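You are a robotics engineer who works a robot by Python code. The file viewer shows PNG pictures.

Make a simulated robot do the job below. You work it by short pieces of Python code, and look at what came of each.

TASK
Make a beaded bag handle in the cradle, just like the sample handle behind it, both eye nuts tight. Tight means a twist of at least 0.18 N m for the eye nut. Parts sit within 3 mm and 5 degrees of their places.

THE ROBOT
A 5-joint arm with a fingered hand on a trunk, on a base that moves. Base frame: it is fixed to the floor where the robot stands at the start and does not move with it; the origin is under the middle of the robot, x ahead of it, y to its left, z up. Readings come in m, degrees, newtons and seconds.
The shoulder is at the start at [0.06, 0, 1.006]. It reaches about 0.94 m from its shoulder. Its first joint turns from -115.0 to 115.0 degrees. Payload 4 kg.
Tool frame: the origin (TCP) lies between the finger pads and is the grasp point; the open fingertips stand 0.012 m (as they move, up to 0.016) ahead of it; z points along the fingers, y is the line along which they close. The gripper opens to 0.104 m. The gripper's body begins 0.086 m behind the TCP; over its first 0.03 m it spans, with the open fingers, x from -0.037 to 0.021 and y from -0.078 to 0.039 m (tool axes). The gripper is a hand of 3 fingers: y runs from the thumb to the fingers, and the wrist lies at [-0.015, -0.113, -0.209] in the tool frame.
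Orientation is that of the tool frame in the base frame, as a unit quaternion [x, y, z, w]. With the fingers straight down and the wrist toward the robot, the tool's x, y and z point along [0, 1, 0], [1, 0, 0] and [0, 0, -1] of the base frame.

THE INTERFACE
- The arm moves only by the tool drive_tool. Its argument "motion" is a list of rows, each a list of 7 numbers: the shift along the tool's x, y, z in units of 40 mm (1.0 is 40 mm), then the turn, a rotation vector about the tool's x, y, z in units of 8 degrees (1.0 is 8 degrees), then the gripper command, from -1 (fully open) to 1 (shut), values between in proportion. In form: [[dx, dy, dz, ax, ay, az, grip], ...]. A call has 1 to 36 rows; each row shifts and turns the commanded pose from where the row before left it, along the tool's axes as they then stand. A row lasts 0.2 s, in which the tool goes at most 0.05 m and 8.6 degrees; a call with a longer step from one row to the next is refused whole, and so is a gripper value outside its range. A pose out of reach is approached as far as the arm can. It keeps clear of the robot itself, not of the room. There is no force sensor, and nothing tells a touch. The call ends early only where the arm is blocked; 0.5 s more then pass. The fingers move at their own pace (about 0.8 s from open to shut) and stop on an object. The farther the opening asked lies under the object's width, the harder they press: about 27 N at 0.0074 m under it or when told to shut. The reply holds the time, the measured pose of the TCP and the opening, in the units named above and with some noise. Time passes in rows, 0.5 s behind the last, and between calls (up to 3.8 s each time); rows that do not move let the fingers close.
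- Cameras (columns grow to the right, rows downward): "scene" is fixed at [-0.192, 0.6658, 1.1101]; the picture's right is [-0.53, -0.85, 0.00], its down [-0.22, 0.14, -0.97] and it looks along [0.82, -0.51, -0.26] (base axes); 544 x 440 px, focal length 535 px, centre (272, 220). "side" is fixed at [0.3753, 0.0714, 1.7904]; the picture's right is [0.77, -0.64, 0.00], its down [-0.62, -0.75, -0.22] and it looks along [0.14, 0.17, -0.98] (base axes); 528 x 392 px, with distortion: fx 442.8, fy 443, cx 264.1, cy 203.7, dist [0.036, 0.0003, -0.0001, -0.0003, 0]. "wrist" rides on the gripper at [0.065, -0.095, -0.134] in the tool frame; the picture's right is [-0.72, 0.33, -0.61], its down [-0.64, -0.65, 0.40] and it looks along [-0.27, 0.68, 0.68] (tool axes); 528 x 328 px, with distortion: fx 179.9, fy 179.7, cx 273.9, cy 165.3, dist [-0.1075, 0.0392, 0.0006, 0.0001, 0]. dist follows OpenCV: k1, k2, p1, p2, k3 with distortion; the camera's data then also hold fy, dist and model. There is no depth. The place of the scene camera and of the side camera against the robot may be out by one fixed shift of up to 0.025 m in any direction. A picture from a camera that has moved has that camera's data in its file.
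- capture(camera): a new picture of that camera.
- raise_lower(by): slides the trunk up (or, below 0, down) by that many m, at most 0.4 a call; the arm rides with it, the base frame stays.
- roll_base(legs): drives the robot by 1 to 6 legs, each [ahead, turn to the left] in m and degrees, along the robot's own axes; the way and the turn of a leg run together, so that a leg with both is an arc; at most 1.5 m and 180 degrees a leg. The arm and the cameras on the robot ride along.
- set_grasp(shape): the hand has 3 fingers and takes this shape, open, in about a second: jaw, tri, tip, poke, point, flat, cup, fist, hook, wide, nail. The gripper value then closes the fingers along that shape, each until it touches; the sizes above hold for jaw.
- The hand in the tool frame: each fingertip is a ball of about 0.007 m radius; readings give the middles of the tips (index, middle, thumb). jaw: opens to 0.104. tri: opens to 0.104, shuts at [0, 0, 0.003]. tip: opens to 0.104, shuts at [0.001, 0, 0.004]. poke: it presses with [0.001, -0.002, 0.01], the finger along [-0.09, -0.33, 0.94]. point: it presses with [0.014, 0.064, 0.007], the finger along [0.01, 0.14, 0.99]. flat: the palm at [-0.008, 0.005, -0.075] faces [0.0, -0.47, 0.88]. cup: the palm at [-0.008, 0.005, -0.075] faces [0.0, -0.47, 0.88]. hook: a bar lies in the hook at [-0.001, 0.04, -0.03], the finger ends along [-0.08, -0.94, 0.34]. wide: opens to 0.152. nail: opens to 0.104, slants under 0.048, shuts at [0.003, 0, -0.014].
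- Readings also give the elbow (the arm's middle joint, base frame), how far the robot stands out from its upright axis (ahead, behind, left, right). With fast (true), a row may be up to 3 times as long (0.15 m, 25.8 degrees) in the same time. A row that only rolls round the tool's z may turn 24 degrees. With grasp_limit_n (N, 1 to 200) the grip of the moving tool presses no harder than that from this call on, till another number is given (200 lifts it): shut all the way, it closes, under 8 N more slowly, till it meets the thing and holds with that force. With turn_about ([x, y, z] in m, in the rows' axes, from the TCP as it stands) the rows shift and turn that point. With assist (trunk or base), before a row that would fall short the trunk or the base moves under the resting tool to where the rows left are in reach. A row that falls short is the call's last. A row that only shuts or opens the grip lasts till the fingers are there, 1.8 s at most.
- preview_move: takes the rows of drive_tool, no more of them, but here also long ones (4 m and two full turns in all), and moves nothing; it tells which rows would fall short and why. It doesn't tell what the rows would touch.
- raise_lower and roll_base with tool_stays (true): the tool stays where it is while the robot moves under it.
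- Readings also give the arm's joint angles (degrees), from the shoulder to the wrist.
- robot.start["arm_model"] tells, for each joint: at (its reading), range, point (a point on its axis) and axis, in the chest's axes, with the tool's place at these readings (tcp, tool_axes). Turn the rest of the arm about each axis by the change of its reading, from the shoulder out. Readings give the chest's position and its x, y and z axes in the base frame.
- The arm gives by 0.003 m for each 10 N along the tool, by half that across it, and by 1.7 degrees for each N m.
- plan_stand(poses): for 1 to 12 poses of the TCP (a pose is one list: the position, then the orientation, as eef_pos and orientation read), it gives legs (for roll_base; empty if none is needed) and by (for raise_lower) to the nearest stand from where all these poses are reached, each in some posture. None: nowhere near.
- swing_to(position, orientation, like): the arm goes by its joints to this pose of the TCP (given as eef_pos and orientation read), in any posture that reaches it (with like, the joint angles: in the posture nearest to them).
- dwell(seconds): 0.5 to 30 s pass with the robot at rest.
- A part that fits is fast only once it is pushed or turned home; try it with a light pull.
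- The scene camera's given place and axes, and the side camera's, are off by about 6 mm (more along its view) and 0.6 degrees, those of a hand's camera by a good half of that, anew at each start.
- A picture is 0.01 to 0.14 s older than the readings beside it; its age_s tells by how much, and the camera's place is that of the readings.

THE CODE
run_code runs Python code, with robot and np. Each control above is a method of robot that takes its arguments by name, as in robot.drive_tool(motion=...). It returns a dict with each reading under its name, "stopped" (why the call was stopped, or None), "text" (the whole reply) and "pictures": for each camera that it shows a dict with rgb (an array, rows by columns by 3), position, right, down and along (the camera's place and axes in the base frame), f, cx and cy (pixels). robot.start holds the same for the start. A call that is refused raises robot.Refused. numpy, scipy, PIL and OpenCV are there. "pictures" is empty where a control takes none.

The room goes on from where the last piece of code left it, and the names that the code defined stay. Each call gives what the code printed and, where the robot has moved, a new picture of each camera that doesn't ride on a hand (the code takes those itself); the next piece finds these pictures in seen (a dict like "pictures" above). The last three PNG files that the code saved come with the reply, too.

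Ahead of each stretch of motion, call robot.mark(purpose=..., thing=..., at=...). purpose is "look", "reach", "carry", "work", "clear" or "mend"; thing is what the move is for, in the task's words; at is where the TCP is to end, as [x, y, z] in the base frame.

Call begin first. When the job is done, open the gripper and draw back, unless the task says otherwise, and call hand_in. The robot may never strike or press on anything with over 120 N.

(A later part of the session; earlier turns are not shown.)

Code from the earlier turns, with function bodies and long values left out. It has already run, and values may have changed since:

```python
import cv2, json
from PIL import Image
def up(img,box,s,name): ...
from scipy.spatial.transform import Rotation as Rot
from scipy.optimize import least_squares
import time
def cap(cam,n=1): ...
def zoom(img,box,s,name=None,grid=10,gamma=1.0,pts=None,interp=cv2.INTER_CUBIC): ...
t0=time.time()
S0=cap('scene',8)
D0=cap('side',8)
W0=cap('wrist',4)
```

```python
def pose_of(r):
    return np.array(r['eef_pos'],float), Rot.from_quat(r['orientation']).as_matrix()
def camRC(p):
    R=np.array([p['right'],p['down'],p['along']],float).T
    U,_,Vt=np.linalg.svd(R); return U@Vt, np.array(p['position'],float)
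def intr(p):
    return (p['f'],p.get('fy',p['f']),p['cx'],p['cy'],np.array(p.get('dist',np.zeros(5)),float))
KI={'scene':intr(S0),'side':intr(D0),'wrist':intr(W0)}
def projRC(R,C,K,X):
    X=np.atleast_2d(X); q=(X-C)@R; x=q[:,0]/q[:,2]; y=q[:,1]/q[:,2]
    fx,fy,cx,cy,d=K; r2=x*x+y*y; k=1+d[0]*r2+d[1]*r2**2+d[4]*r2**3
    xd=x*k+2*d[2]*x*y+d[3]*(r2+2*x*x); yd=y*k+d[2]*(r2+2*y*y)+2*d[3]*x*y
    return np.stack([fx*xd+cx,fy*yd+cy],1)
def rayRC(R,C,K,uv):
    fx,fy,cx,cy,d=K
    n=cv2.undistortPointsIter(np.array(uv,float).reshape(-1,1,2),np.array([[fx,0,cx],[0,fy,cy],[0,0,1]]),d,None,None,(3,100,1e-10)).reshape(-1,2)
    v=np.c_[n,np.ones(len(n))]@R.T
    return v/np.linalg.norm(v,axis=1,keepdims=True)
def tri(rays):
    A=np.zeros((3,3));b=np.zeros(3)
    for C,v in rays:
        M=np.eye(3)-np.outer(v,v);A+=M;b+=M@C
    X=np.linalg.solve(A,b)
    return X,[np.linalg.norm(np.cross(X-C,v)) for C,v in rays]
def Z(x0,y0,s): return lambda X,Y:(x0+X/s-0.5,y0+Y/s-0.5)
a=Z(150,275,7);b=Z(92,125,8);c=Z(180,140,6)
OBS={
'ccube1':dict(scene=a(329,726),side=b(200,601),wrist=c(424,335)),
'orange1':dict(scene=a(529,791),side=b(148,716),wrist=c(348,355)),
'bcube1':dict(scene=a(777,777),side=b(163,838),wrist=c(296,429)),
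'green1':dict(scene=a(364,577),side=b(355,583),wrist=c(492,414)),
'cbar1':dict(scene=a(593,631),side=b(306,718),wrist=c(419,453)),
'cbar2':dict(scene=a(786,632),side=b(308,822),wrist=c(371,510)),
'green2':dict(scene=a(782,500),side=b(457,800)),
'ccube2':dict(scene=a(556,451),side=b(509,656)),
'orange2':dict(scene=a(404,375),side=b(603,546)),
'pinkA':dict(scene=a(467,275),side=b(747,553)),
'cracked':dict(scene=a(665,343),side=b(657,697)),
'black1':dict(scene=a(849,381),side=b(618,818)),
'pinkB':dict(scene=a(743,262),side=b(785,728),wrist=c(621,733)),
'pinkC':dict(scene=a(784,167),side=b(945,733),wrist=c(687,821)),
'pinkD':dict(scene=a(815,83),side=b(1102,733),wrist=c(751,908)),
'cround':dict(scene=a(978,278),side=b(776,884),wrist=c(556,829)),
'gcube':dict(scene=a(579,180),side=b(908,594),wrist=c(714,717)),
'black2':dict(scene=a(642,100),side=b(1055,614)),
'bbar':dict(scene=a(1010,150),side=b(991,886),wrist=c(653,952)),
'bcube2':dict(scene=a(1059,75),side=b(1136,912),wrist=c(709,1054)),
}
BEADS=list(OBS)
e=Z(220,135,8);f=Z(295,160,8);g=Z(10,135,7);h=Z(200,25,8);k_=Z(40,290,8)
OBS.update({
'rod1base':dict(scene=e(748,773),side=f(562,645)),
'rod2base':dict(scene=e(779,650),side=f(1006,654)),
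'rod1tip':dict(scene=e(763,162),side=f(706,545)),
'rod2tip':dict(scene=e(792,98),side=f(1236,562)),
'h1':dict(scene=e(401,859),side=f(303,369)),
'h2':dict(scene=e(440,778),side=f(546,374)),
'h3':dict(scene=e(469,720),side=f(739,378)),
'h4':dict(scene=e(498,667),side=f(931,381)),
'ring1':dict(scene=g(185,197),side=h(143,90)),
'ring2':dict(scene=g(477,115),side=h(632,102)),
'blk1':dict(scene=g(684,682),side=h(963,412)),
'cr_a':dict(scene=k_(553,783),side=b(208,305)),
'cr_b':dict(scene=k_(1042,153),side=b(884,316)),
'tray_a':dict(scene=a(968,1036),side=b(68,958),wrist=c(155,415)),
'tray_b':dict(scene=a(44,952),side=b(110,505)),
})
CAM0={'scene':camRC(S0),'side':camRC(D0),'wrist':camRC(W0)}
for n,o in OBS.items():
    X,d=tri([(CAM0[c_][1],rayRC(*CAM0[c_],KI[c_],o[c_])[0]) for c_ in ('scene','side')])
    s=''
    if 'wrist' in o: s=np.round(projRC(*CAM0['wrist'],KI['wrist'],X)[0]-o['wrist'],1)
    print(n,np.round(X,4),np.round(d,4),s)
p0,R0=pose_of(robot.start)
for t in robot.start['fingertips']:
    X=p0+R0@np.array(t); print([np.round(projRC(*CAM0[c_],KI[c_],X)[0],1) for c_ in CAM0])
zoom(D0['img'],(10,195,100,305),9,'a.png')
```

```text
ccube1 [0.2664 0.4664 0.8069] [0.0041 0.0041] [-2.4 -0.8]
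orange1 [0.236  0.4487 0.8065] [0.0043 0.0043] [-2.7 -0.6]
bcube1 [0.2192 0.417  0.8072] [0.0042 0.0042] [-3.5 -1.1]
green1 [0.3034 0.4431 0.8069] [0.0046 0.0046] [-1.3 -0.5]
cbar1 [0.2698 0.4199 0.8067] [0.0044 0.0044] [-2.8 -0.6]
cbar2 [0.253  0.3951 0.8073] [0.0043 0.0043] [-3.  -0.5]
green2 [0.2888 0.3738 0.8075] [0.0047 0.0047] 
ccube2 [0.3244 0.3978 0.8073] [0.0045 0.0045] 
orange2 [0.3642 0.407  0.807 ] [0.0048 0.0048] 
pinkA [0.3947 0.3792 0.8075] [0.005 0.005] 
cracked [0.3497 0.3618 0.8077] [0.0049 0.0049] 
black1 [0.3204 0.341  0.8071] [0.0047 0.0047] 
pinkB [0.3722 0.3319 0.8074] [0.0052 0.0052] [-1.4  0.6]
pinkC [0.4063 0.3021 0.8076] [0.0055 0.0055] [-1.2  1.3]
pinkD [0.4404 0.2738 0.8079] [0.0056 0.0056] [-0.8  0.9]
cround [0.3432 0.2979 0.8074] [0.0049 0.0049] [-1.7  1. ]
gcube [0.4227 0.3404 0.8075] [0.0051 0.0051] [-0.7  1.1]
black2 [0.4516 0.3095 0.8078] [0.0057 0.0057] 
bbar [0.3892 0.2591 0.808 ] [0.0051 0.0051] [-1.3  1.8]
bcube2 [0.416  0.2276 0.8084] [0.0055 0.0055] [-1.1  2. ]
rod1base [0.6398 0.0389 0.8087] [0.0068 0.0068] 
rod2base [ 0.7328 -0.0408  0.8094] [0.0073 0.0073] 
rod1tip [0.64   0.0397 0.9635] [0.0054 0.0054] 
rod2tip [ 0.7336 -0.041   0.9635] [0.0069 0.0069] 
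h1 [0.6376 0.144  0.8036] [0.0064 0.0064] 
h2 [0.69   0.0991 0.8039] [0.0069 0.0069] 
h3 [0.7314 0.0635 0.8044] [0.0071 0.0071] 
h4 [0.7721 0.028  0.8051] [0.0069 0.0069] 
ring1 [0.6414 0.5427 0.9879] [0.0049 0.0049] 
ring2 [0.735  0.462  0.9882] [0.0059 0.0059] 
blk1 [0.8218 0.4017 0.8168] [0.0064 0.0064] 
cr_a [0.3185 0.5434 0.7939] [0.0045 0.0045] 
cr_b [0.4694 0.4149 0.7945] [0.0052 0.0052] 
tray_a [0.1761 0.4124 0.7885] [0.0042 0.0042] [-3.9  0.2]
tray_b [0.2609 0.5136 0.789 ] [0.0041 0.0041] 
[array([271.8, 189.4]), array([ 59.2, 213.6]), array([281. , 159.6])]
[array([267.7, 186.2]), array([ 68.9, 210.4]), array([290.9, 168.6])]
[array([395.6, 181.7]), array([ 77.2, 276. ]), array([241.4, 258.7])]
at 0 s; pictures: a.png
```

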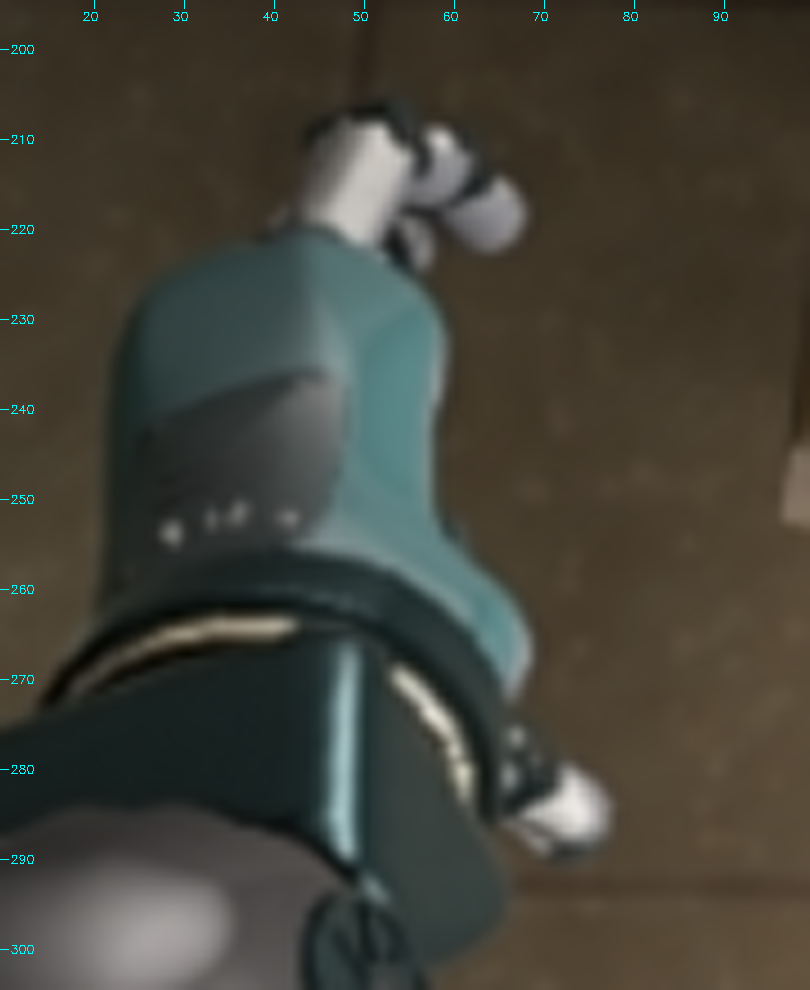

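```python
z1=Z(10,195,9); z2=Z(240,0,6)
ft=[p0+R0@np.array(t) for t in robot.start['fingertips']]
KNOWN=[(ft[1],'side',z1(488,213),1.0),(ft[2],'side',z1(572,815),1.0),(ft[0],'side',z1(395,245),1.5),(ft[0],'scene',z2(258,1122),1.5),(ft[2],'scene',z2(1002,1078),1.5)]
# wrist camera in tool frame
Rw0,Cw0=CAM0['wrist']; RwT=R0.T@Rw0; CwT=R0.T@(Cw0-p0); print(RwT.T,CwT)
names=list(OBS)
X0=np.array([tri([(CAM0[c_][1],rayRC(*CAM0[c_],KI[c_],OBS[n][c_])[0]) for c_ in ('scene','side')])[0] for n in names])
def cams_from(x):
    sh=x[0:3]; out={}
    for i,c_ in enumerate(('scene','side','wrist')):
        d=x[3+6*i:9+6*i]; R,C=CAM0[c_]
        out[c_]=(R@Rot.from_rotvec(d[3:]).as_matrix(), C+R@d[:3]+(sh if i<2 else 0))
    return out
def res(x):
    cams=cams_from(x); X=x[21:].reshape(-1,3); r=[x[0:3]/0.012]
    for i in range(3):
        d=x[3+6*i:9+6*i]; s=1 if i<2 else 0.55
        r+= [d[:3]/np.array([.004,.004,.007])/s, d[3:]/np.radians(0.4)/s]
    for j,n in enumerate(names):
        for c_,uv in OBS[n].items():
            r.append((projRC(*cams[c_],KI[c_],X[j])[0]-uv)/((0.3 if n in BEADS else 0.6)*(1.5 if c_=='wrist' else 1)))
    zb=X[:20,2]; r.append((zb-zb.mean())/0.0003)
    I=names.index
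    r.append((X[I('rod1base')]-X[I('rod1tip')])[:2]/0.0003); r.append((X[I('rod2base')]-X[I('rod2tip')])[:2]/0.0003)
    r.append([(X[I('rod1base')]-X[I('rod2base')])[2]/0.0003,(X[I('rod1tip')]-X[I('rod2tip')])[2]/0.0003])
    for Xk,c_,uv,s in KNOWN: r.append((projRC(*cams[c_],KI[c_],Xk)[0]-uv)/s)
    return np.concatenate(r)
sol=least_squares(res,np.r_[np.zeros(21),X0.ravel()],x_scale=0.001)
print(sol.cost, np.round(sol.x[:21],4))
CAM=cams_from(sol.x); PT=dict(zip(names,sol.x[21:].reshape(-1,3)))
cov=np.linalg.inv(sol.jac.T@sol.jac); sd=np.sqrt(np.diag(cov))[21:].reshape(-1,3)
for j,n in enumerate(names): print(n,np.round(PT[n],4),np.round(sd[j],4),[np.round(projRC(*CAM[c_],KI[c_],PT[n])[0]-uv,1).tolist() for c_,uv in OBS[n].items()])
for Xk,c_,uv,s in KNOWN: print(projRC(*CAM[c_],KI[c_],Xk)[0]-uv)
```

```text
[[-0.71907127  0.32743032 -0.61296484]
 [-0.64130513 -0.65243429  0.40380346]
 [-0.26770178  0.68346096  0.67912949]] [ 0.06515525 -0.09554901 -0.13437801]
12.160976887172636 [ 0.011   0.0053 -0.0014 -0.0005 -0.0004 -0.0007 -0.0065  0.0056 -0.0018
  0.0008 -0.0006  0.0021  0.0053 -0.0005 -0.0027  0.0016 -0.0018  0.0018
  0.0025  0.003   0.0004]
ccube1 [0.2786 0.4728 0.8021] [0.0015 0.0013 0.002 ] [[-0.0, 0.0], [-0.0, 0.1], [0.0, 0.1]]
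orange1 [0.2478 0.4552 0.802 ] [0.0013 0.0012 0.002 ] [[0.0, -0.1], [-0.2, -0.0], [0.1, 0.1]]
bcube1 [0.2315 0.4231 0.8021] [0.0012 0.0011 0.002 ] [[-0.0, 0.0], [0.2, 0.1], [-0.3, -0.3]]
green1 [0.3154 0.4496 0.802 ] [0.0016 0.0013 0.002 ] [[0.1, 0.1], [-0.2, -0.1], [0.7, 0.1]]
cbar1 [0.2819 0.4262 0.802 ] [0.0014 0.0012 0.002 ] [[0.0, -0.1], [-0.0, -0.0], [-0.2, -0.2]]
cbar2 [0.2651 0.4012 0.8021] [0.0013 0.0011 0.002 ] [[-0.0, 0.0], [0.1, 0.1], [-0.2, -0.1]]
green2 [0.301  0.38   0.8022] [0.0015 0.0012 0.002 ] [[0.0, 0.1], [0.1, -0.1]]
ccube2 [0.3365 0.4039 0.8021] [0.0017 0.0012 0.002 ] [[-0.1, 0.0], [0.0, 0.1]]
orange2 [0.3763 0.4133 0.802 ] [0.0019 0.0013 0.002 ] [[0.0, -0.1], [-0.1, -0.0]]
pinkA [0.407  0.3854 0.8021] [0.002  0.0014 0.002 ] [[0.0, 0.0], [0.0, -0.0]]
cracked [0.362  0.3679 0.8022] [0.0018 0.0013 0.002 ] [[0.0, 0.1], [0.1, -0.0]]
black1 [0.3323 0.3472 0.802 ] [0.0016 0.0012 0.002 ] [[-0.0, -0.1], [-0.1, 0.0]]
pinkB [0.3843 0.3381 0.8021] [0.0019 0.0013 0.002 ] [[0.1, -0.0], [-0.0, -0.1], [0.1, -0.1]]
pinkC [0.4184 0.3083 0.8021] [0.0021 0.0014 0.002 ] [[0.1, 0.0], [-0.1, -0.2], [-0.0, 0.2]]
pinkD [0.4527 0.2796 0.8021] [0.0023 0.0015 0.002 ] [[0.1, -0.0], [0.1, -0.1], [-0.0, -0.3]]
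cround [0.3551 0.3039 0.802 ] [0.0017 0.0013 0.002 ] [[0.0, -0.1], [-0.0, 0.1], [0.1, -0.1]]
gcube [0.4347 0.3467 0.8021] [0.0022 0.0014 0.002 ] [[-0.1, 0.0], [-0.1, 0.0], [0.2, 0.5]]
black2 [0.464  0.3156 0.8021] [0.0024 0.0015 0.002 ] [[0.1, 0.0], [-0.0, -0.2]]
bbar [0.4012 0.265  0.8021] [0.002  0.0015 0.002 ] [[-0.1, 0.0], [0.0, 0.1], [-0.0, 0.1]]
bcube2 [0.4283 0.2333 0.8022] [0.0022 0.0016 0.002 ] [[0.0, 0.1], [0.1, 0.0], [-0.2, -0.1]]
rod1base [0.6527 0.0442 0.8009] [0.0038 0.0029 0.0027] [[-0.1, 0.1], [-0.1, -0.2]]
rod2base [ 0.7463 -0.0366  0.8009] [0.0046 0.0035 0.0027] [[0.0, -0.0], [0.1, -0.1]]
rod1tip [0.6527 0.0443 0.9564] [0.0038 0.0029 0.002 ] [[-0.2, 0.1], [0.1, 0.4]]
rod2tip [ 0.7463 -0.0366  0.9564] [0.0046 0.0035 0.002 ] [[0.2, -0.2], [-0.2, -0.2]]
h1 [0.6503 0.1493 0.7965] [0.004  0.0026 0.0028] [[-0.0, -0.0], [0.0, 0.0]]
h2 [0.703  0.1043 0.7964] [0.0044 0.0029 0.0029] [[0.0, 0.0], [-0.0, -0.1]]
h3 [0.7446 0.0684 0.7965] [0.0048 0.0031 0.0031] [[0.1, 0.0], [-0.0, -0.1]]
h4 [0.7855 0.0327 0.7969] [0.0052 0.0034 0.0032] [[-0.2, -0.0], [0.0, 0.2]]
ring1 [0.6545 0.5485 0.9832] [0.0035 0.0025 0.0019] [[-0.2, -0.1], [0.1, 0.3]]
ring2 [0.7483 0.4678 0.9831] [0.0041 0.0025 0.002 ] [[-0.0, -0.0], [0.0, 0.0]]
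blk1 [0.8356 0.4076 0.8102] [0.0053 0.0027 0.003 ] [[-0.2, -0.1], [0.1, 0.3]]
cr_a [0.3311 0.5501 0.789 ] [0.0022 0.0018 0.0024] [[0.1, 0.0], [-0.0, -0.2]]
cr_b [0.4819 0.4212 0.789 ] [0.0028 0.0018 0.0025] [[-0.0, -0.0], [0.0, 0.0]]
tray_a [0.1876 0.419  0.7839] [0.0014 0.0012 0.0023] [[-0.1, -0.0], [-0.2, 0.0], [-0.1, 0.7]]
tray_b [0.2733 0.5201 0.7841] [0.0019 0.0016 0.0024] [[-0.0, -0.0], [0.0, 0.0]]
[0.46005398 0.42200526]
[-1.03063712  0.02104113]
[0.97242572 0.09666743]
[-1.03694217 -0.19279632]
[-0.48462958 -0.43651171]
at 0 s; pictures: none, as the robot has not moved
```

```python
TH=np.radians(-40.8); tU=np.array([np.cos(TH),np.sin(TH),0]); tV=np.array([-np.sin(TH),np.cos(TH),0]); eZ=np.array([0,0,1.])
TB=np.array([tU,tV,eZ]).T
def uv(X): return np.asarray(X)@TB
def W(u,v,z): return TB@np.array([u,v,z],float)
def proj(c_,X): return projRC(*CAM[c_],KI[c_],X)
def onz(c_,px,z):
    R,C=CAM[c_]; v=rayRC(R,C,KI[c_],px)[0]; return C+v*(z-C[2])/v[2]
for n in names: print(n,np.round(uv(PT[n]),4))
print('cams',uv(CAM['scene'][1]),uv(CAM['side'][1]))
# cradle wall-top corners in the scene picture
for nm,px in dict(nl_out=(178,620),nr_out=(490,641),nl_in=(272,590),nr_in=(458,600),nl_tip_in=(414,442),nr_tip_in=(577,459),nr_tip_out=(638,462),fl_tip_out=(594,204),fl_tip_in=(647,206),fr_tip_in=(799,216),fr_tip_out=(851,219),fl_in=(744,104),fr_in=(872,115),fr_out=(951,95),fl_out=(708,82)).items():
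    print(nm,np.round(uv(onz('scene',k_(*px),0.801)),4))
for nm,px in dict(b1=(78,812),b2=(560,854),b3=(1046,204)).items(): print(nm,np.round(uv(onz('scene',k_(*px),0.780)),4))
for nm,px in dict(w1=(188,705),w2=(494,733),w3=(598,277),w4=(652,279),w5=(803,291),w6=(855,293)).items(): print(nm,np.round(uv(onz('scene',k_(*px),0.789)),4))
for nm,px in dict(l1=(270,140),l2=(262,222),r1=(815,150),r2=(812,230)).items(): print('side',nm,np.round(uv(onz('side',b(*px),0.801)),4))
for nm,px in dict(a=(503,609),b=(503,683),c=(1058,622),d=(1062,692)).items(): print('bar',nm,np.round(uv(onz('side',f(*px),0.801)),4))
for nm,px in dict(a=(698,793),b=(788,795)).items(): print('bar',nm,np.round(uv(onz('scene',e(*px),0.801)),4))
for nm,px in dict(a=(698,868),b=(786,872)).items(): print('barb',nm,np.round(uv(onz('scene',e(*px),0.781)),4))
for px in [(97,252),(300,258),(460,262)]: print('edge',np.round(uv(onz('side',px,0.78)),3))
for px in [(458,262),(470,295),(528,280),(240,272),(215,258)]: print('floor',np.round(uv(onz('side',px,0.0)),3))
for ps,pd in [((620,985),(138,580)),((128,845),(448,131)),((620,890),(150,562)),((126,760),(470,103))]:
    X,d=tri([(CAM['scene'][1],rayRC(*CAM['scene'],KI['scene'],e(*ps))[0]),(CAM['side'][1],rayRC(*CAM['side'],KI['side'],f(*pd))[0])]); print('nut',np.round(uv(X),4),np.round(d,4))
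```

```text
ccube1 [-0.098   0.5399  0.8021]
orange1 [-0.1098  0.5065  0.802 ]
bcube1 [-0.1013  0.4716  0.8021]
green1 [-0.0551  0.5464  0.802 ]
cbar1 [-0.0651  0.5068  0.802 ]
cbar2 [-0.0615  0.4769  0.8021]
green2 [-0.0205  0.4844  0.8022]
ccube2 [-0.0092  0.5256  0.8021]
orange2 [0.0148 0.5588 0.802 ]
pinkA [0.0562 0.5577 0.8021]
cracked [0.0336 0.515  0.8022]
black1 [0.0247 0.4799 0.802 ]
pinkB [0.07   0.5071 0.8021]
pinkC [0.1153 0.5067 0.8021]
pinkD [0.16   0.5075 0.8021]
cround [0.0702 0.4621 0.802 ]
gcube [0.1025 0.5465 0.8021]
black2 [0.145  0.5421 0.8021]
bbar [0.1305 0.4627 0.8021]
bcube2 [0.1717 0.4564 0.8022]
rod1base [0.4652 0.4599 0.8009]
rod2base [0.5889 0.46   0.8009]
rod1tip [0.4652 0.46   0.9564]
rod2tip [0.5889 0.46   0.9564]
h1 [0.3947 0.538  0.7965]
h2 [0.4641 0.5383 0.7964]
h3 [0.519  0.5383 0.7965]
h4 [0.5733 0.538  0.7969]
ring1 [0.137  0.8428 0.9832]
ring2 [0.2608 0.843  0.9831]
blk1 [0.3662 0.8545 0.8102]
cr_a [-0.1088  0.6328  0.789 ]
cr_b [0.0896 0.6337 0.789 ]
tray_a [-0.1318  0.4398  0.7839]
tray_b [-0.133   0.5723  0.7841]
cams [-0.57619424  0.3901779   1.1092162 ] [0.24307873 0.31152394 1.787026  ]
nl_out [-0.0971  0.6911  0.801 ]
nr_out [-0.0957  0.6469  0.801 ]
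nl_in [-0.0879  0.6825  0.801 ]
nr_in [-0.0864  0.656   0.801 ]
nl_tip_in [-0.0458  0.6827  0.801 ]
nr_tip_in [-0.0469  0.6569  0.801 ]
nr_tip_out [-0.0464  0.6477  0.801 ]
fl_tip_out [0.0342 0.691  0.801 ]
fl_tip_in [0.0348 0.682  0.801 ]
fr_tip_in [0.0351 0.6559 0.801 ]
fr_tip_out [0.0353 0.6471 0.801 ]
fl_in [0.076  0.6823 0.801 ]
fr_in [0.075  0.6587 0.801 ]
fr_out [0.0852 0.6481 0.801 ]
fl_out [0.0839 0.6923 0.801 ]
b1 [-0.1118  0.6995  0.78  ]
b2 [-0.1111  0.6316  0.78  ]
b3 [0.088  0.6329 0.78  ]
w1 [-0.0986  0.6901  0.789 ]
w2 [-0.0987  0.6459  0.789 ]
w3 [0.0319 0.6902 0.789 ]
w4 [0.0325 0.6811 0.789 ]
w5 [0.0322 0.6548 0.789 ]
w6 [0.0328 0.6461 0.789 ]
side l1 [-0.0912  0.6797  0.801 ]
side l2 [-0.0912  0.6543  0.801 ]
side r1 [0.0685 0.6805 0.801 ]
side r2 [0.0691 0.6557 0.801 ]
bar a [0.4491 0.4693 0.801 ]
bar b [0.4486 0.4484 0.801 ]
bar c [0.6034 0.4692 0.801 ]
bar d [0.6033 0.4496 0.801 ]
bar a [0.4459 0.4707 0.801 ]
bar b [0.4478 0.4484 0.801 ]
barb a [0.4471 0.4704 0.781 ]
barb b [0.4473 0.4484 0.781 ]
edge [-0.138  0.423  0.78 ]
edge [0.322 0.418 0.78 ]
edge [0.682 0.418 0.78 ]
floor [1.013 0.501 0.   ]
floor [1.049 0.373 0.   ]
floor [1.279 0.437 0.   ]
floor [0.144 0.44  0.   ]
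floor [0.042 0.494 0.   ]
nut [0.3487 0.4791 0.7834] [0.001 0.001]
nut [0.4405 0.6147 0.7819] [0.0004 0.0004]
nut [0.3497 0.48   0.806 ] [0.0005 0.0005]
nut [0.4427 0.616  0.8039] [0.0003 0.0003]
at 0 s; pictures: none, as the robot has not moved
```

```python
def Rz(a): return Rot.from_rotvec([0,0,a]).as_matrix()
# cradle: params cu,cv,yaw, Lin/2, Win/2, wall t, ztop, zfloor, gap/2, baseL/2, baseW/2, ztable
def cr_pts(q):
    cu,cv,yaw,L,Wd,t,zt,zf,g_,BL,BW,z0=q
    P_=lambda a,b,z: W(cu,cv,0)+TB@Rz(yaw)@np.array([a,b,z])
    o=[('scene',k_(178,620),P_(-L-t,Wd+t,zt)),('scene',k_(492,643),P_(-L-t,-Wd-t,zt)),('scene',k_(275,590),P_(-L,Wd,zt)),('scene',k_(458,600),P_(-L,-Wd,zt)),
    ('scene',k_(415,442),P_(-g_,Wd,zt)),('scene',k_(577,459),P_(-g_,-Wd,zt)),('scene',k_(640,462),P_(-g_,-Wd-t,zt)),('scene',k_(593,204),P_(g_,Wd+t,zt)),('scene',k_(648,207),P_(g_,Wd,zt)),
    ('scene',k_(798,216),P_(g_,-Wd,zt)),('scene',k_(852,219),P_(g_,-Wd-t,zt)),('scene',k_(744,105),P_(L,Wd,zt)),('scene',k_(880,113),P_(L,-Wd,zt)),('scene',k_(955,95),P_(L+t,-Wd-t,zt)),('scene',k_(710,82),P_(L+t,Wd+t,zt)),
    ('scene',k_(186,706),P_(-L-t,Wd+t,zf)),('scene',k_(497,733),P_(-L-t,-Wd-t,zf)),('scene',k_(597,277),P_(g_,Wd+t,zf)),('scene',k_(652,279),P_(g_,Wd,zf)),('scene',k_(802,291),P_(g_,-Wd,zf)),('scene',k_(856,294),P_(g_,-Wd-t,zf)),
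    ('scene',k_(68,746),P_(-BL,BW,zf)),('scene',k_(556,785),P_(-BL,-BW,zf)),('scene',k_(1045,153),P_(BL,-BW,zf)),('scene',k_(76,812),P_(-BL,BW,z0)),('scene',k_(562,855),P_(-BL,-BW,z0)),('scene',k_(1048,204),P_(BL,-BW,z0)),
    ('side',b(813,151),P_(L,Wd,zt)),('side',b(811,228),P_(L,-Wd,zt)),('side',b(680,149),P_(g_,Wd,zt)),('side',b(674,228),P_(g_,-Wd,zt)),('side',b(680,116),P_(g_,Wd+t,zt)),('side',b(672,260),P_(g_,-Wd-t,zt)),('side',b(842,263),P_(L+t,-Wd-t,zt)),
    ('side',b(256,222),P_(-L,-Wd,zt)),('side',b(262,140),P_(-L,Wd,zt)),('side',b(398,224),P_(-g_,-Wd,zt)),('side',b(404,110),P_(-g_,Wd+t,zt)),
    ('side',b(893,99),P_(BL,BW,zf)),('side',b(884,316),P_(BL,-BW,zf)),('side',b(206,305),P_(-BL,-BW,zf)),('side',b(226,88),P_(-BL,BW,zf))]
    return o
s=least_squares(lambda q:np.concatenate([proj(c_,X)[0]-px for c_,px,X in cr_pts(q)]),[-0.011,0.668,0,0.08,0.0125,0.009,0.802,0.789,0.04,0.1,0.034,0.78],x_scale=0.001)
print(np.round(s.x,4),np.sqrt(np.mean(s.fun**2))); CR=s.x
AM=robot.start['arm_model']
JI=[0,1,3,5,6]
def fk_chest(q):
    T=np.eye(4)
    for i in JI:
        a_=np.array(AM['axis'][i]);a_=a_/np.linalg.norm(a_);p_=np.array(AM['point'][i])
        R=Rot.from_rotvec(a_*np.radians(q[i]-AM['at'][i])).as_matrix()
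        M=np.eye(4);M[:3,:3]=R;M[:3,3]=p_-R@p_;T=T@M
    Rt=np.array(AM['tool_axes']).T
    return T[:3,:3]@np.array(AM['tcp'])+T[:3,3],T[:3,:3]@Rt
Rt=np.array(AM['tool_axes']).T
A_T=Rt.T@np.array(AM['axis'][6]); A_T/=np.linalg.norm(A_T)
WP_T=Rt.T@(np.array(AM['point'][5])-AM['tcp']); print(A_T,WP_T,Rt.T@(np.array(AM['point'][6])-AM['tcp']))
print(fk_chest(robot.start['joint angles']))
pv=robot.preview_move(motion=[[0,0,0,0,0,0,-1],[0,0,0,0,0,1,-1]]); print(pv)
```

```text
[-0.011   0.6667  0.0047  0.0805  0.0127  0.0095  0.8038  0.7901  0.0407
  0.0995  0.0343  0.7794] 0.2712766861039144
[5.39114140e-05 6.01864576e-01 7.98598165e-01] [-0.01505354 -0.11348869 -0.20920571] [-0.01507031 -0.0714071  -0.15330043]
(array([0.1810871 , 0.36586062, 0.0145164 ]), array([[-0.93311282,  0.35960867, -0.00533841],
       [ 0.35959891,  0.93311041,  0.00382422],
       [ 0.00633338,  0.00166729, -0.99999598]]))
{'stopped': None, 'text': 'would fall short: row 2 (row 2: joint 2 at its end (1 is at the shoulder); short by 0.001 m and 7.0 degrees; no clear posture reaches the last pose from here; it does with the tool turned by [-26.0, 15.0, 0.0] degrees about the base axes; with assist the robot looks for a place from which the rows are in reach)\nfingertips at the last pose, as now bent (base frame): [[0.204, 0.419, 1.016], [0.219, 0.412, 1.015], [0.152, 0.314, 1.017]]', 'would fall short': 'row 2 (row 2: joint 2 at its end (1 is at the shoulder); short by 0.001 m and 7.0 degrees; no clear posture reaches the last pose from here; it does with the tool turned by [-26.0, 15.0, 0.0] degrees about the base axes; with assist the robot looks for a place from which the rows are in reach)', 'fingertips at the last pose, as now bent (base frame)': [[0.204, 0.419, 1.016], [0.219, 0.412, 1.015],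 [0.152, 0.314, 1.017]], 'pictures': {}}
at 0 s; pictures: scene, side
```

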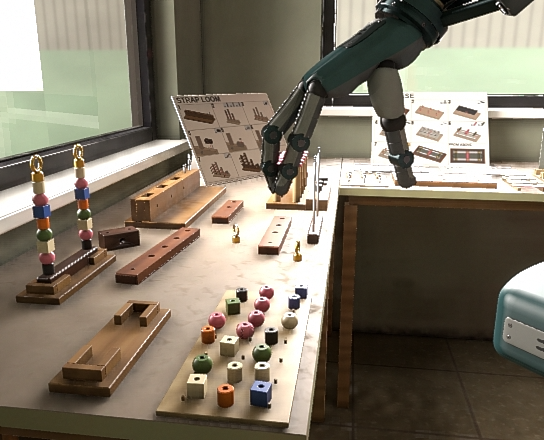

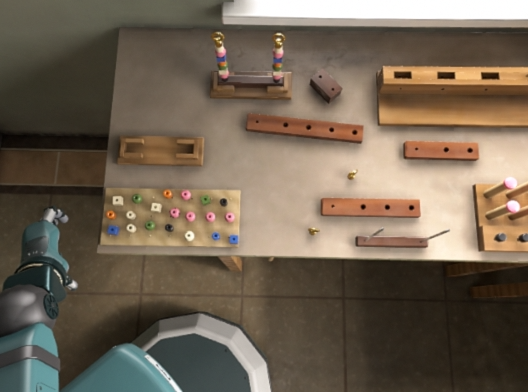

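```python
A0=np.degrees(np.arctan2(A_T[1],A_T[2]))
def rv(ax,deg): ax=np.array(ax,float); return Rot.from_rotvec(ax/np.linalg.norm(ax)*np.radians(deg)).as_matrix()
R_DOWN=np.array([[0,1,0],[1,0,0],[0,0,-1.]]).T   # arm plane along +x
def R_of(az,al,ro):  # az: arm plane azimuth, al: roll axis tilt from straight down (outward), ro: roll
    return rv([0,0,1],az)@rv([0,1,0],-(al-A0))@R_DOWN@rv(A_T,ro)
def solve_az(p,al,ro,S):
    w=R_of(0,al,ro)@WP_T; d=np.asarray(p)[:2]-S[:2]
    return np.degrees(np.arctan2(d[1],d[0])+np.arcsin(w[1]/np.linalg.norm(d)))
def Rp(p,al,ro,S): return R_of(solve_az(p,al,ro,S),al,ro)
def params_of(p,R,S):
    w=p+R@WP_T; az=np.degrees(np.arctan2(w[1]-S[1],w[0]-S[0]))
    a_=rv([0,0,1],-az)@R@A_T; al=np.degrees(np.arctan2(a_[0],-a_[2]))
    ro=np.degrees(Rot.from_matrix(R_of(az,al,0).T@R).as_rotvec()@A_T)
    return az,al,ro,np.degrees(np.arcsin(a_[1]))
_p=[np.array(AM['point'][i]) for i in (1,3,5)]
_r=lambda v:np.array([np.hypot(v[0]-.06,v[1])*np.sign((v[0]-.06)*.35+v[1]*.93),v[2]])
E0,W0_=_r(_p[1]),_r(_p[2]); L1=np.linalg.norm(E0);L2=np.linalg.norm(W0_-E0)
a1_0=np.arctan2(*E0);a2_0=np.arctan2(*(W0_-E0)); al0=np.degrees(np.arccos(0.7985))
def ik(p,al,ro,S,head):
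    az=solve_az(p,al,ro,S);R=R_of(az,al,ro);w=p+R@WP_T-S
    r=np.hypot(w[0],w[1]);d=np.hypot(r,w[2])
    if d>L1+L2: return None
    g_=np.arctan2(r,w[2]); a1=g_-np.arccos((L1**2+d*d-L2**2)/(2*L1*d)); a2=g_+np.arccos((L2**2+d*d-L1**2)/(2*L2*d))
    q2=AM['at'][1]+np.degrees(a1-a1_0); q3=AM['at'][3]+np.degrees((a2-a1)-(a2_0-a1_0)); q4=AM['at'][5]+(al0-al)-np.degrees(a2-a2_0)
    return np.round([-(az-head),q2,q3,q4,ro],1)
def shoulder(r):
    ax=np.array(r['chest axes'][0]); return np.array(r['chest position'])+0.06*ax
S=shoulder(robot.start); print(params_of(p0,R0,S), ik(p0,*params_of(p0,R0,S)[1:3],S,0))
for zs in (1.15,1.2,1.25,1.3):
  for vs in (0.06,0.09):
    print('zs',zs,'vs',vs)
    for nm,us,pp,al in [('bar',0.542,(0.527,0.46,0.79),A0),('barup',0.542,(0.527,0.46,0.86),A0),('bcube2',0.004,(0.172,0.456,0.795),A0),('black1',0.004,(0.025,0.48,0.795),A0),('black1 up',0.004,(0.025,0.48,0.98),A0),('rod',0.004,(-0.073,0.667,0.98),A0),('nutturn',0.004,(-0.073,0.667,0.99),0),('nut2',0.004,(0.442,0.615,0.805),0),('nut1',0.004,(0.35,0.48,0.805),0)]:
        print('  ',nm,ik(W(*pp),al,0,W(us,vs,zs),-40.8), ik(W(*pp),al,180,W(us,vs,zs),-40.8) if al==0 else '')
```

```text
(np.float64(69.3440138434995), np.float64(37.05507863289121), np.float64(0.4738041458619844), np.float64(0.09517892552694508)) [-69.4 -17.6 132.1  28.4   0.5]
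zs 1.15 vs 0.06
   bar [-90.   46.7 137.1 -40.8   0. ] 
   barup [-90.   32.1 141.9 -30.9   0. ] 
   bcube2 [-65.   46.2 132.5 -35.7   0. ] 
   black1 [-85.1  46.  134.1 -37.1   0. ] 
   black1 up [-85.1  10.2 139.7  -7.    0. ] 
   rod [-95.8  33.7 100.9   8.4   0. ] 
   nutturn [-95.8  55.5  54.5  70.    0. ] [-98.6  41.8  79.6  58.6 180. ]
   nut2 None [-52.9  79.8  38.2  62.1 180. ]
   nut1 [-48.9  61.3  77.1  41.7   0. ] [-52.1  53.   95.9  31.1 180. ]
zs 1.15 vs 0.09
   bar [-90.   46.8 141.9 -45.6   0. ] 
   barup [-90.   30.9 147.  -34.9   0. ] 
   bcube2 [-63.2  45.7 137.1 -39.8   0. ] 
   black1 [-84.7  45.6 139.1 -41.7   0. ] 
   black1 up [-84.7   6.4 145.1  -8.5   0. ] 
   rod [-96.1  29.9 107.7   5.4   0. ] 
   nutturn [-96.1  49.1  66.4  64.5   0. ] [-99.1  37.1  87.9  55.  180. ]
   nut2 None [-51.4  73.2  51.6  55.2 180. ]
   nut1 [-46.8  58.3  83.7  38.    0. ] [-50.1  50.7 101.3  28.  180. ]
zs 1.2 vs 0.06
   bar [-90.   56.7 132.2 -45.8   0. ] 
   barup [-90.   42.6 138.7 -38.3   0. ] 
   bcube2 [-65.   55.7 127.9 -40.6   0. ] 
   black1 [-85.1  55.6 129.5 -42.1   0. ] 
   black1 up [-85.1  19.3 140.2 -16.4   0. ] 
   rod [-95.8  39.3 101.2   2.5   0. ] 
   nutturn [-95.8  59.   56.2  64.8   0. ] [-98.6  46.1  80.8  53.1 180. ]
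   nut2 None [-52.9  88.3  29.5  62.2 180. ]
   nut1 [-48.9  67.8  73.5  38.7   0. ] [-52.1  59.9  92.7  27.4 180. ]
zs 1.2 vs 0.09
   bar [-90.   57.2 136.7 -50.9   0. ] 
   barup [-90.   42.3 143.6 -43.    0. ] 
   bcube2 [-63.2  55.7 132.3 -45.    0. ] 
   black1 [-84.7  55.8 134.2 -47.    0. ] 
   black1 up [-84.7  16.4 145.6 -19.    0. ] 
   rod [-96.1  35.8 108.   -0.8   0. ] 
   nutturn [-96.1  52.9  67.8  59.2   0. ] [-99.1  41.7  89.1  49.2 180. ]
   nut2 None [-51.4  80.2  46.3  53.5 180. ]
   nut1 [-46.8  64.9  80.3  34.8   0. ] [-50.1  57.9  98.1  24.  180. ]
zs 1.25 vs 0.06
   bar [-90.   66.1 126.2 -49.3   0. ] 
   barup [-90.   52.8 134.3 -44.    0. ] 
   bcube2 [-65.   64.8 122.3 -44.1   0. ] 
   black1 [-85.1  64.9 123.8 -45.6   0. ] 
   black1 up [-85.1  29.1 139.1 -25.2   0. ] 
   rod [-95.8  45.4 100.4  -2.8   0. ] 
   nutturn [-95.8  63.4  56.3  60.3   0. ] [-98.6  51.   80.8  48.1 180. ]
   nut2 None None
   nut1 [-48.9  74.9  68.5  36.7   0. ] [-52.1  67.2  88.3  24.6 180. ]
zs 1.25 vs 0.09
   bar [-90.   66.9 130.5 -54.4   0. ] 
   barup [-90.   53.1 138.9 -49.    0. ] 
   bcube2 [-63.2  65.1 126.5 -48.6   0. ] 
   black1 [-84.7  65.4 128.3 -50.6   0. ] 
   black1 up [-84.7  27.2 144.4 -28.7   0. ] 
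   rod [-96.1  42.3 107.2  -6.5   0. ] 
   nutturn [-96.1  57.6  67.9  54.6   0. ] [-99.1  46.9  89.1  44.  180. ]
   nut2 None [-51.4  88.8  37.5  53.7 180. ]
   nut1 [-46.8  72.   75.5  32.5   0. ] [-50.1  65.3  93.7  21.  180. ]
zs 1.3 vs 0.06
   bar [-90.   74.9 119.3 -51.2   0. ] 
   barup [-90.   62.4 128.7 -48.1   0. ] 
   bcube2 [-65.   73.6 115.6 -46.2   0. ] 
   black1 [-85.1  73.7 117.1 -47.8   0. ] 
   black1 up [-85.1  39.1 136.6 -32.7   0. ] 
   rod [-95.8  52.1  98.4  -7.4   0. ] 
   nutturn [-95.8  68.7  54.5  56.8   0. ] [-98.6  56.6  79.6  43.8 180. ]
   nut2 None None
   nut1 [-48.9  82.7  61.5  35.8   0. ] [-52.1  74.8  82.5  22.7 180. ]
zs 1.3 vs 0.09
   bar [-90.   75.9 123.3 -56.3   0. ] 
   barup [-90.   63.1 133.1 -53.2   0. ] 
   bcube2 [-63.2  74.  119.7 -50.7   0. ] 
   black1 [-84.7  74.3 121.4 -52.7   0. ] 
   black1 up [-84.7  38.2 141.8 -37.    0. ] 
   rod [-96.1  49.3 105.1 -11.4   0. ] 
   nutturn [-96.1  62.9  66.4  50.7   0. ] [-99.1  52.7  87.9  39.4 180. ]
   nut2 None None
   nut1 [-46.8  79.6  69.1  31.2   0. ] [-50.1  73.   88.1  18.9 180. ]
at 0 s; pictures: none, as the robot has not moved
```

```python
L=[]
for i in range(10):
    r=robot.capture(camera='wrist'); p=r['pictures']['wrist']; R,C=camRC(p)
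    L.append(np.r_[C,np.degrees(Rot.from_matrix(R@Rw0.T).as_rotvec()),p['age_s']])
print(np.round(L,4)); print(r['taken'])
import os; print(os.listdir('.'))
```

```text
[[0.086  0.3    1.1537 0.     0.     0.     0.03  ]
 [0.086  0.3    1.1537 0.     0.     0.     0.03  ]
 [0.086  0.3    1.1537 0.     0.     0.     0.03  ]
 [0.086  0.3    1.1537 0.     0.     0.     0.03  ]
 [0.086  0.3    1.1537 0.     0.     0.     0.03  ]
 [0.086  0.3    1.1537 0.     0.     0.     0.03  ]
 [0.086  0.3    1.1537 0.     0.     0.     0.03  ]
 [0.086  0.3    1.1537 0.     0.     0.     0.03  ]
 [0.086  0.3    1.1537 0.     0.     0.     0.03  ]
 [0.086  0.3    1.1537 0.     0.     0.     0.03  ]]

['now.json', '.link', '.new', 'a.png', '.mark', 'c.png', '.shown', 'printed.txt', 'pics', 'b.png']
at 0 s; pictures: none, as the robot has not moved
```

```python
LOG=[]
def note(r):
    global last
    last=r; LOG.append({k:v for k,v in r.items() if k not in('pictures',)})
    p,R=pose_of(r)
    print('t',r['t'],'uvz',np.round(uv(p),4),'open',r['opening'],'q',r['joint angles'],'stop',r['stopped'])
    return r
robot.mark(purpose='reach',thing='core bar with the two rods',at=W(0.527,0.46,0.80).tolist())
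r=note(robot.raise_lower(by=0.19))
print(r['text'])
Rr=0.06/(1-np.cos(np.radians(40.8)))
r=note(robot.roll_base(legs=[[Rr*np.radians(40.8),-40.8],[0.482-Rr*np.sin(np.radians(40.8)),0]]))
print(r['text']); print(uv(shoulder(r)),uv(r['chest position']))
```

```text
t 2.6 uvz [-0.1032  0.3948  1.2088] open 0.1039 q [-69.4, -17.6, 0.0, 131.9, 0.0, 28.7, 0.6] stop None
t: 2.6
eef_pos: [0.1799, 0.3663, 1.2088]
orientation: [0.182, 0.983, 0.001, -0.003]
opening: 0.1039
shape: jaw
fingertips: [[0.0059, 0.0585, 0.0035], [-0.0113, 0.0589, 0.0039], [0.0008, -0.0587, 0.0018]]
joint angles: [-69.4, -17.6, 0.0, 131.9, 0.0, 28.7, 0.6]
elbow: [0.0363, -0.0634, 1.5326]
trunk travel left (down, up): [-0.709, 0.281]
robot x, y, heading: [0.0028, -0.0016, 0.0]
stands out: [0.286, 0.286, 0.436, 0.326]
chest position: [-0.0002, 0.0009, 1.1958]
chest axes: [[1.0, 0.0, 0.0], [0.0, 1.0, -0.0001], [0.0, 0.0001, 1.0]]
t 6.7 uvz [0.666  0.4264 1.2095] open 0.1039 q [-69.5, -17.8, 0.0, 131.7, 0.0, 29.1, 0.6] stop None
t: 6.7
eef_pos: [0.7828, -0.1124, 1.2095]
orientation: [0.513, 0.858, 0.002, -0.003]
opening: 0.1039
shape: jaw
fingertips: [[0.0059, 0.0585, 0.0035], [-0.0113, 0.0589, 0.0039], [0.0008, -0.0587, 0.0018]]
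joint angles: [-69.5, -17.8, 0.0, 131.7, 0.0, 29.1, 0.6]
elbow: [0.3957, -0.344, 1.5272]
trunk travel left (down, up): [-0.707, 0.283]
robot x, y, heading: [0.4089, -0.2746, -40.8]
stands out: [0.286, 0.286, 0.436, 0.326]
chest position: [0.4074, -0.2713, 1.1948]
chest axes: [[0.7574, -0.653, 0.0008], [0.653, 0.7574, -0.0001], [-0.0005, 0.0006, 1.0]]
[0.5456747  0.06086578 1.194848  ] [0.4856728 0.0608308 1.1948   ]
at 7 s; pictures: scene, side
```

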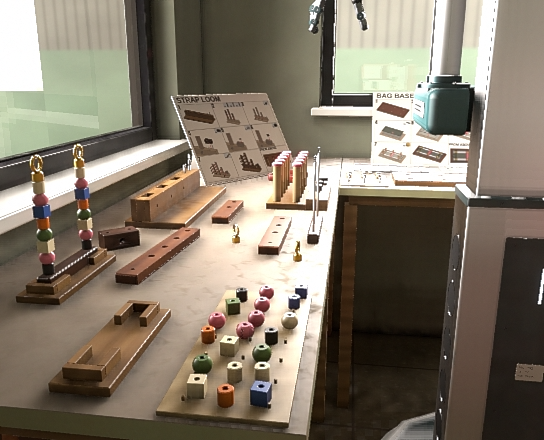

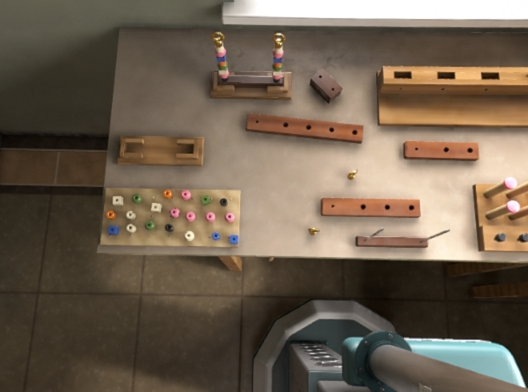

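```python
def gval(w): return float(np.clip(1-2*w/0.104,-1,1))
class St: pass
st=St(); st.S=shoulder(last); st.p,st.R=pose_of(last); st.g=-1.0
_,st.al,st.ro,_=params_of(st.p,st.R,st.S)
def plan(wps,vmax=0.04,wmax=7.0,blend=0.03,acc=0.016,gspan=None):
    # wps: list of (p,al,ro,g); returns list of (p,al,ro,g) per row
    k=vmax/wmax
    Q=[np.r_[st.p,st.al*k,st.ro*k]]+[np.r_[w[0],w[1]*k,w[2]*k] for w in wps]
    G=[st.g]+[w[3] for w in wps]
    pts=[Q[0]];gs=[G[0]]
    for i in range(1,len(Q)):
        if i<len(Q)-1:
            bl=wps[i-1][4] if len(wps[i-1])>4 else blend
            d0=np.linalg.norm(Q[i]-Q[i-1]);d1=np.linalg.norm(Q[i+1]-Q[i])
            f0=min(bl/max(d0,1e-9),0.5);f1=min(bl/max(d1,1e-9),0.5)
            A=Q[i]+(Q[i-1]-Q[i])*f0;B=Q[i]+(Q[i+1]-Q[i])*f1
            for s in np.linspace(0,1,9):
                pts.append((1-s)**2*A+2*s*(1-s)*Q[i]+s*s*B);gs.append(G[i])
        else: pts.append(Q[i]);gs.append(G[i])
    pts=np.array(pts); s=np.r_[0,np.cumsum(np.linalg.norm(np.diff(pts,axis=0),axis=1)+1e-12)]
    Ltot=s[-1]
    for n in range(1,200):
        steps=np.array([min(vmax,acc*(i+0.7),acc*(n-i-0.3)) for i in range(n)])
        if steps.sum()>=Ltot: break
    ss=np.cumsum(steps)*Ltot/steps.sum()
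    out=[]
    for x in ss:
        q=np.array([np.interp(x,s,pts[:,j]) for j in range(5)])
        out.append((q[:3],q[3]/k,q[4]/k,float(np.interp(x,s,gs))))
    return out
def rows_of(seq):
    p,R=st.p,st.R; rows=[]
    for (p1,al,ro,g_) in seq:
        R1=Rp(p1,al,ro,st.S)
        d=R.T@(p1-p)/0.04; w=np.degrees(Rot.from_matrix(R.T@R1).as_rotvec())/8
        rows.append([*map(float,d),*map(float,w),float(g_)]); p,R=p1,R1
    return rows,p,R
def run(seq,preview=False,**kw):
    rows,p,R=rows_of(seq)
    if preview:
        t=robot.preview_move(motion=rows)['text']; print(len(rows),t); return
    r=robot.drive_tool(motion=rows,**kw)
    st.p,st.R=p,R; st.al,st.ro,st.g=seq[-1][1:4]
    note(r); pm,Rm=pose_of(r)
    print('  err mm',np.round(uv(pm-p)*1000,1),'deg',np.round(uv(np.degrees(Rot.from_matrix(Rm@R.T).as_rotvec())),2),'rows',len(rows),'tips',r['fingertips'])
    return r
def go(wps,preview=False,kw={},**k): return run(plan(wps,**k),preview,**kw)
SHOTS={}
def shot(name,cams=('scene','side','wrist')):
    d={'r':LOG[-1],'cmd':(st.p.copy(),st.R.copy())}
    for c_ in cams:
        p=robot.capture(camera=c_)['pictures'][c_]; d[c_]=p['rgb']
        if c_=='wrist': d['wcam']=camRC(p)
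    SHOTS[name]=d; return d
go([(W(0.527,0.46,1.0),A0,0,gval(0.05))],preview=True)
r=go([(W(0.527,0.46,1.0),A0,0,gval(0.05))])
d=shot('bar_hi')
zoom(d['wrist'],(0,0,528,328),2.5,'a.png',grid=20)
```

```text
9 every row is in reach
fingertips at the last pose, as now bent (base frame): [[0.733, 0.051, 0.997], [0.747, 0.041, 0.996], [0.662, -0.042, 0.998]]
t 9.0 uvz [0.5276 0.4602 0.999 ] open 0.0488 q [-90.5, 12.3, 0.0, 144.0, 0.0, -13.3, 0.0] stop None
  err mm [ 0.6  0.2 -1. ] deg [ 0.15 -0.07  0.04] rows 9 tips [[0.0064, 0.0313, 0.0034], [-0.0114, 0.0311, 0.0035], [-0.0001, -0.0319, 0.0031]]
at 9 s; pictures: scene, side, a.png
```

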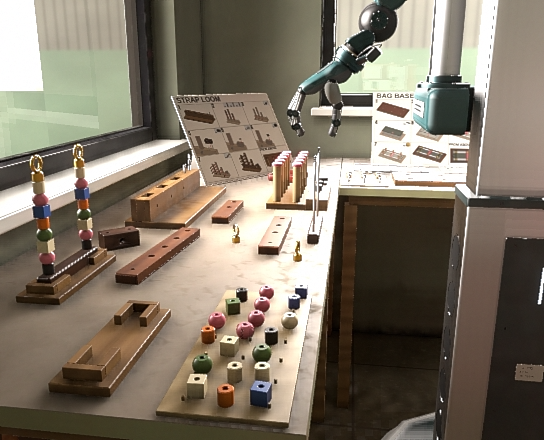

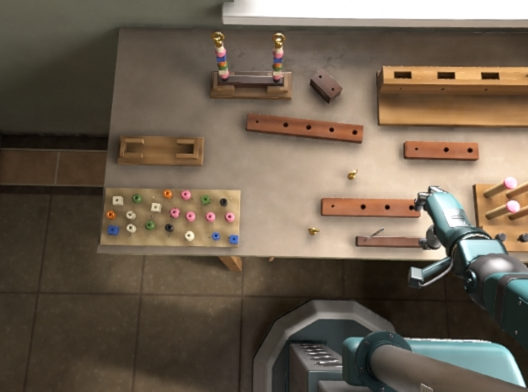

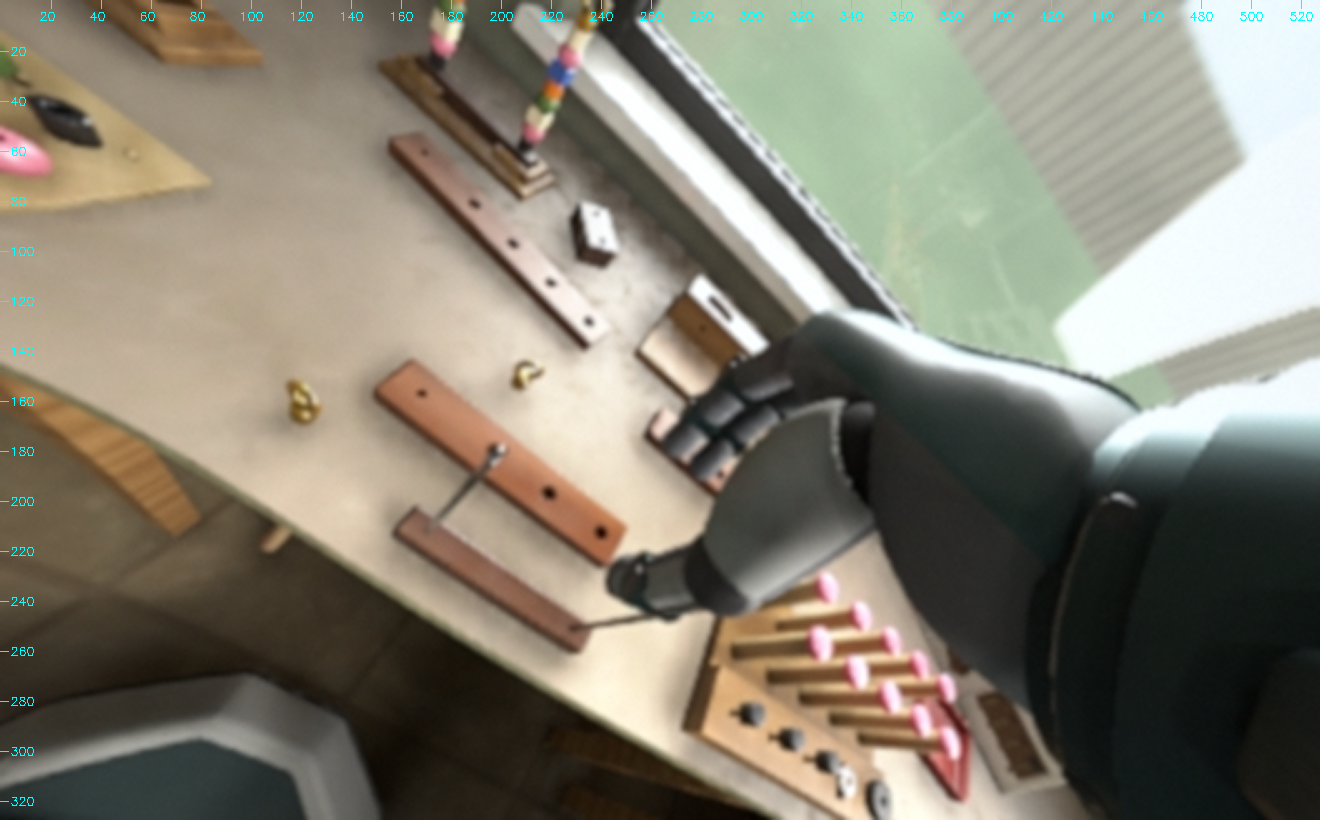

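```python
WD=sol.x[15:21].copy()
def wcam(d,wd=None):
    wd=WD if wd is None else wd
    R,C=d['wcam']; return R@Rot.from_rotvec(wd[3:]).as_matrix(), C+R@wd[:3]
def wproj(d,X): return projRC(*wcam(d),KI['wrist'],X)
pts=[wproj(d,PT[n])[0] for n in ('rod1base','rod2base','rod1tip','h1','h2','h3','h4','blk1')]
print(np.round(pts,1))
zoom(d['wrist'],(105,135,275,270),8,'a.png',pts=pts)
p1,R1=pose_of(last); ft=[p1+R1@np.array(t) for t in last['fingertips']]
zoom(d['scene'],(280,80,360,170),10,'b.png',pts=proj('scene',ft),gamma=0.8)
zoom(d['side'],(395,175,475,295),9,'c.png',pts=proj('side',ft))
```

```text
[[170.3 210.2]
 [227.9 249.4]
 [199.7 176.5]
 [167.5 155.2]
 [196.9 178.3]
 [218.8 195.4]
 [239.3 211. ]
 [238.   83.5]]
at 9 s; pictures: a.png, b.png, c.png
```

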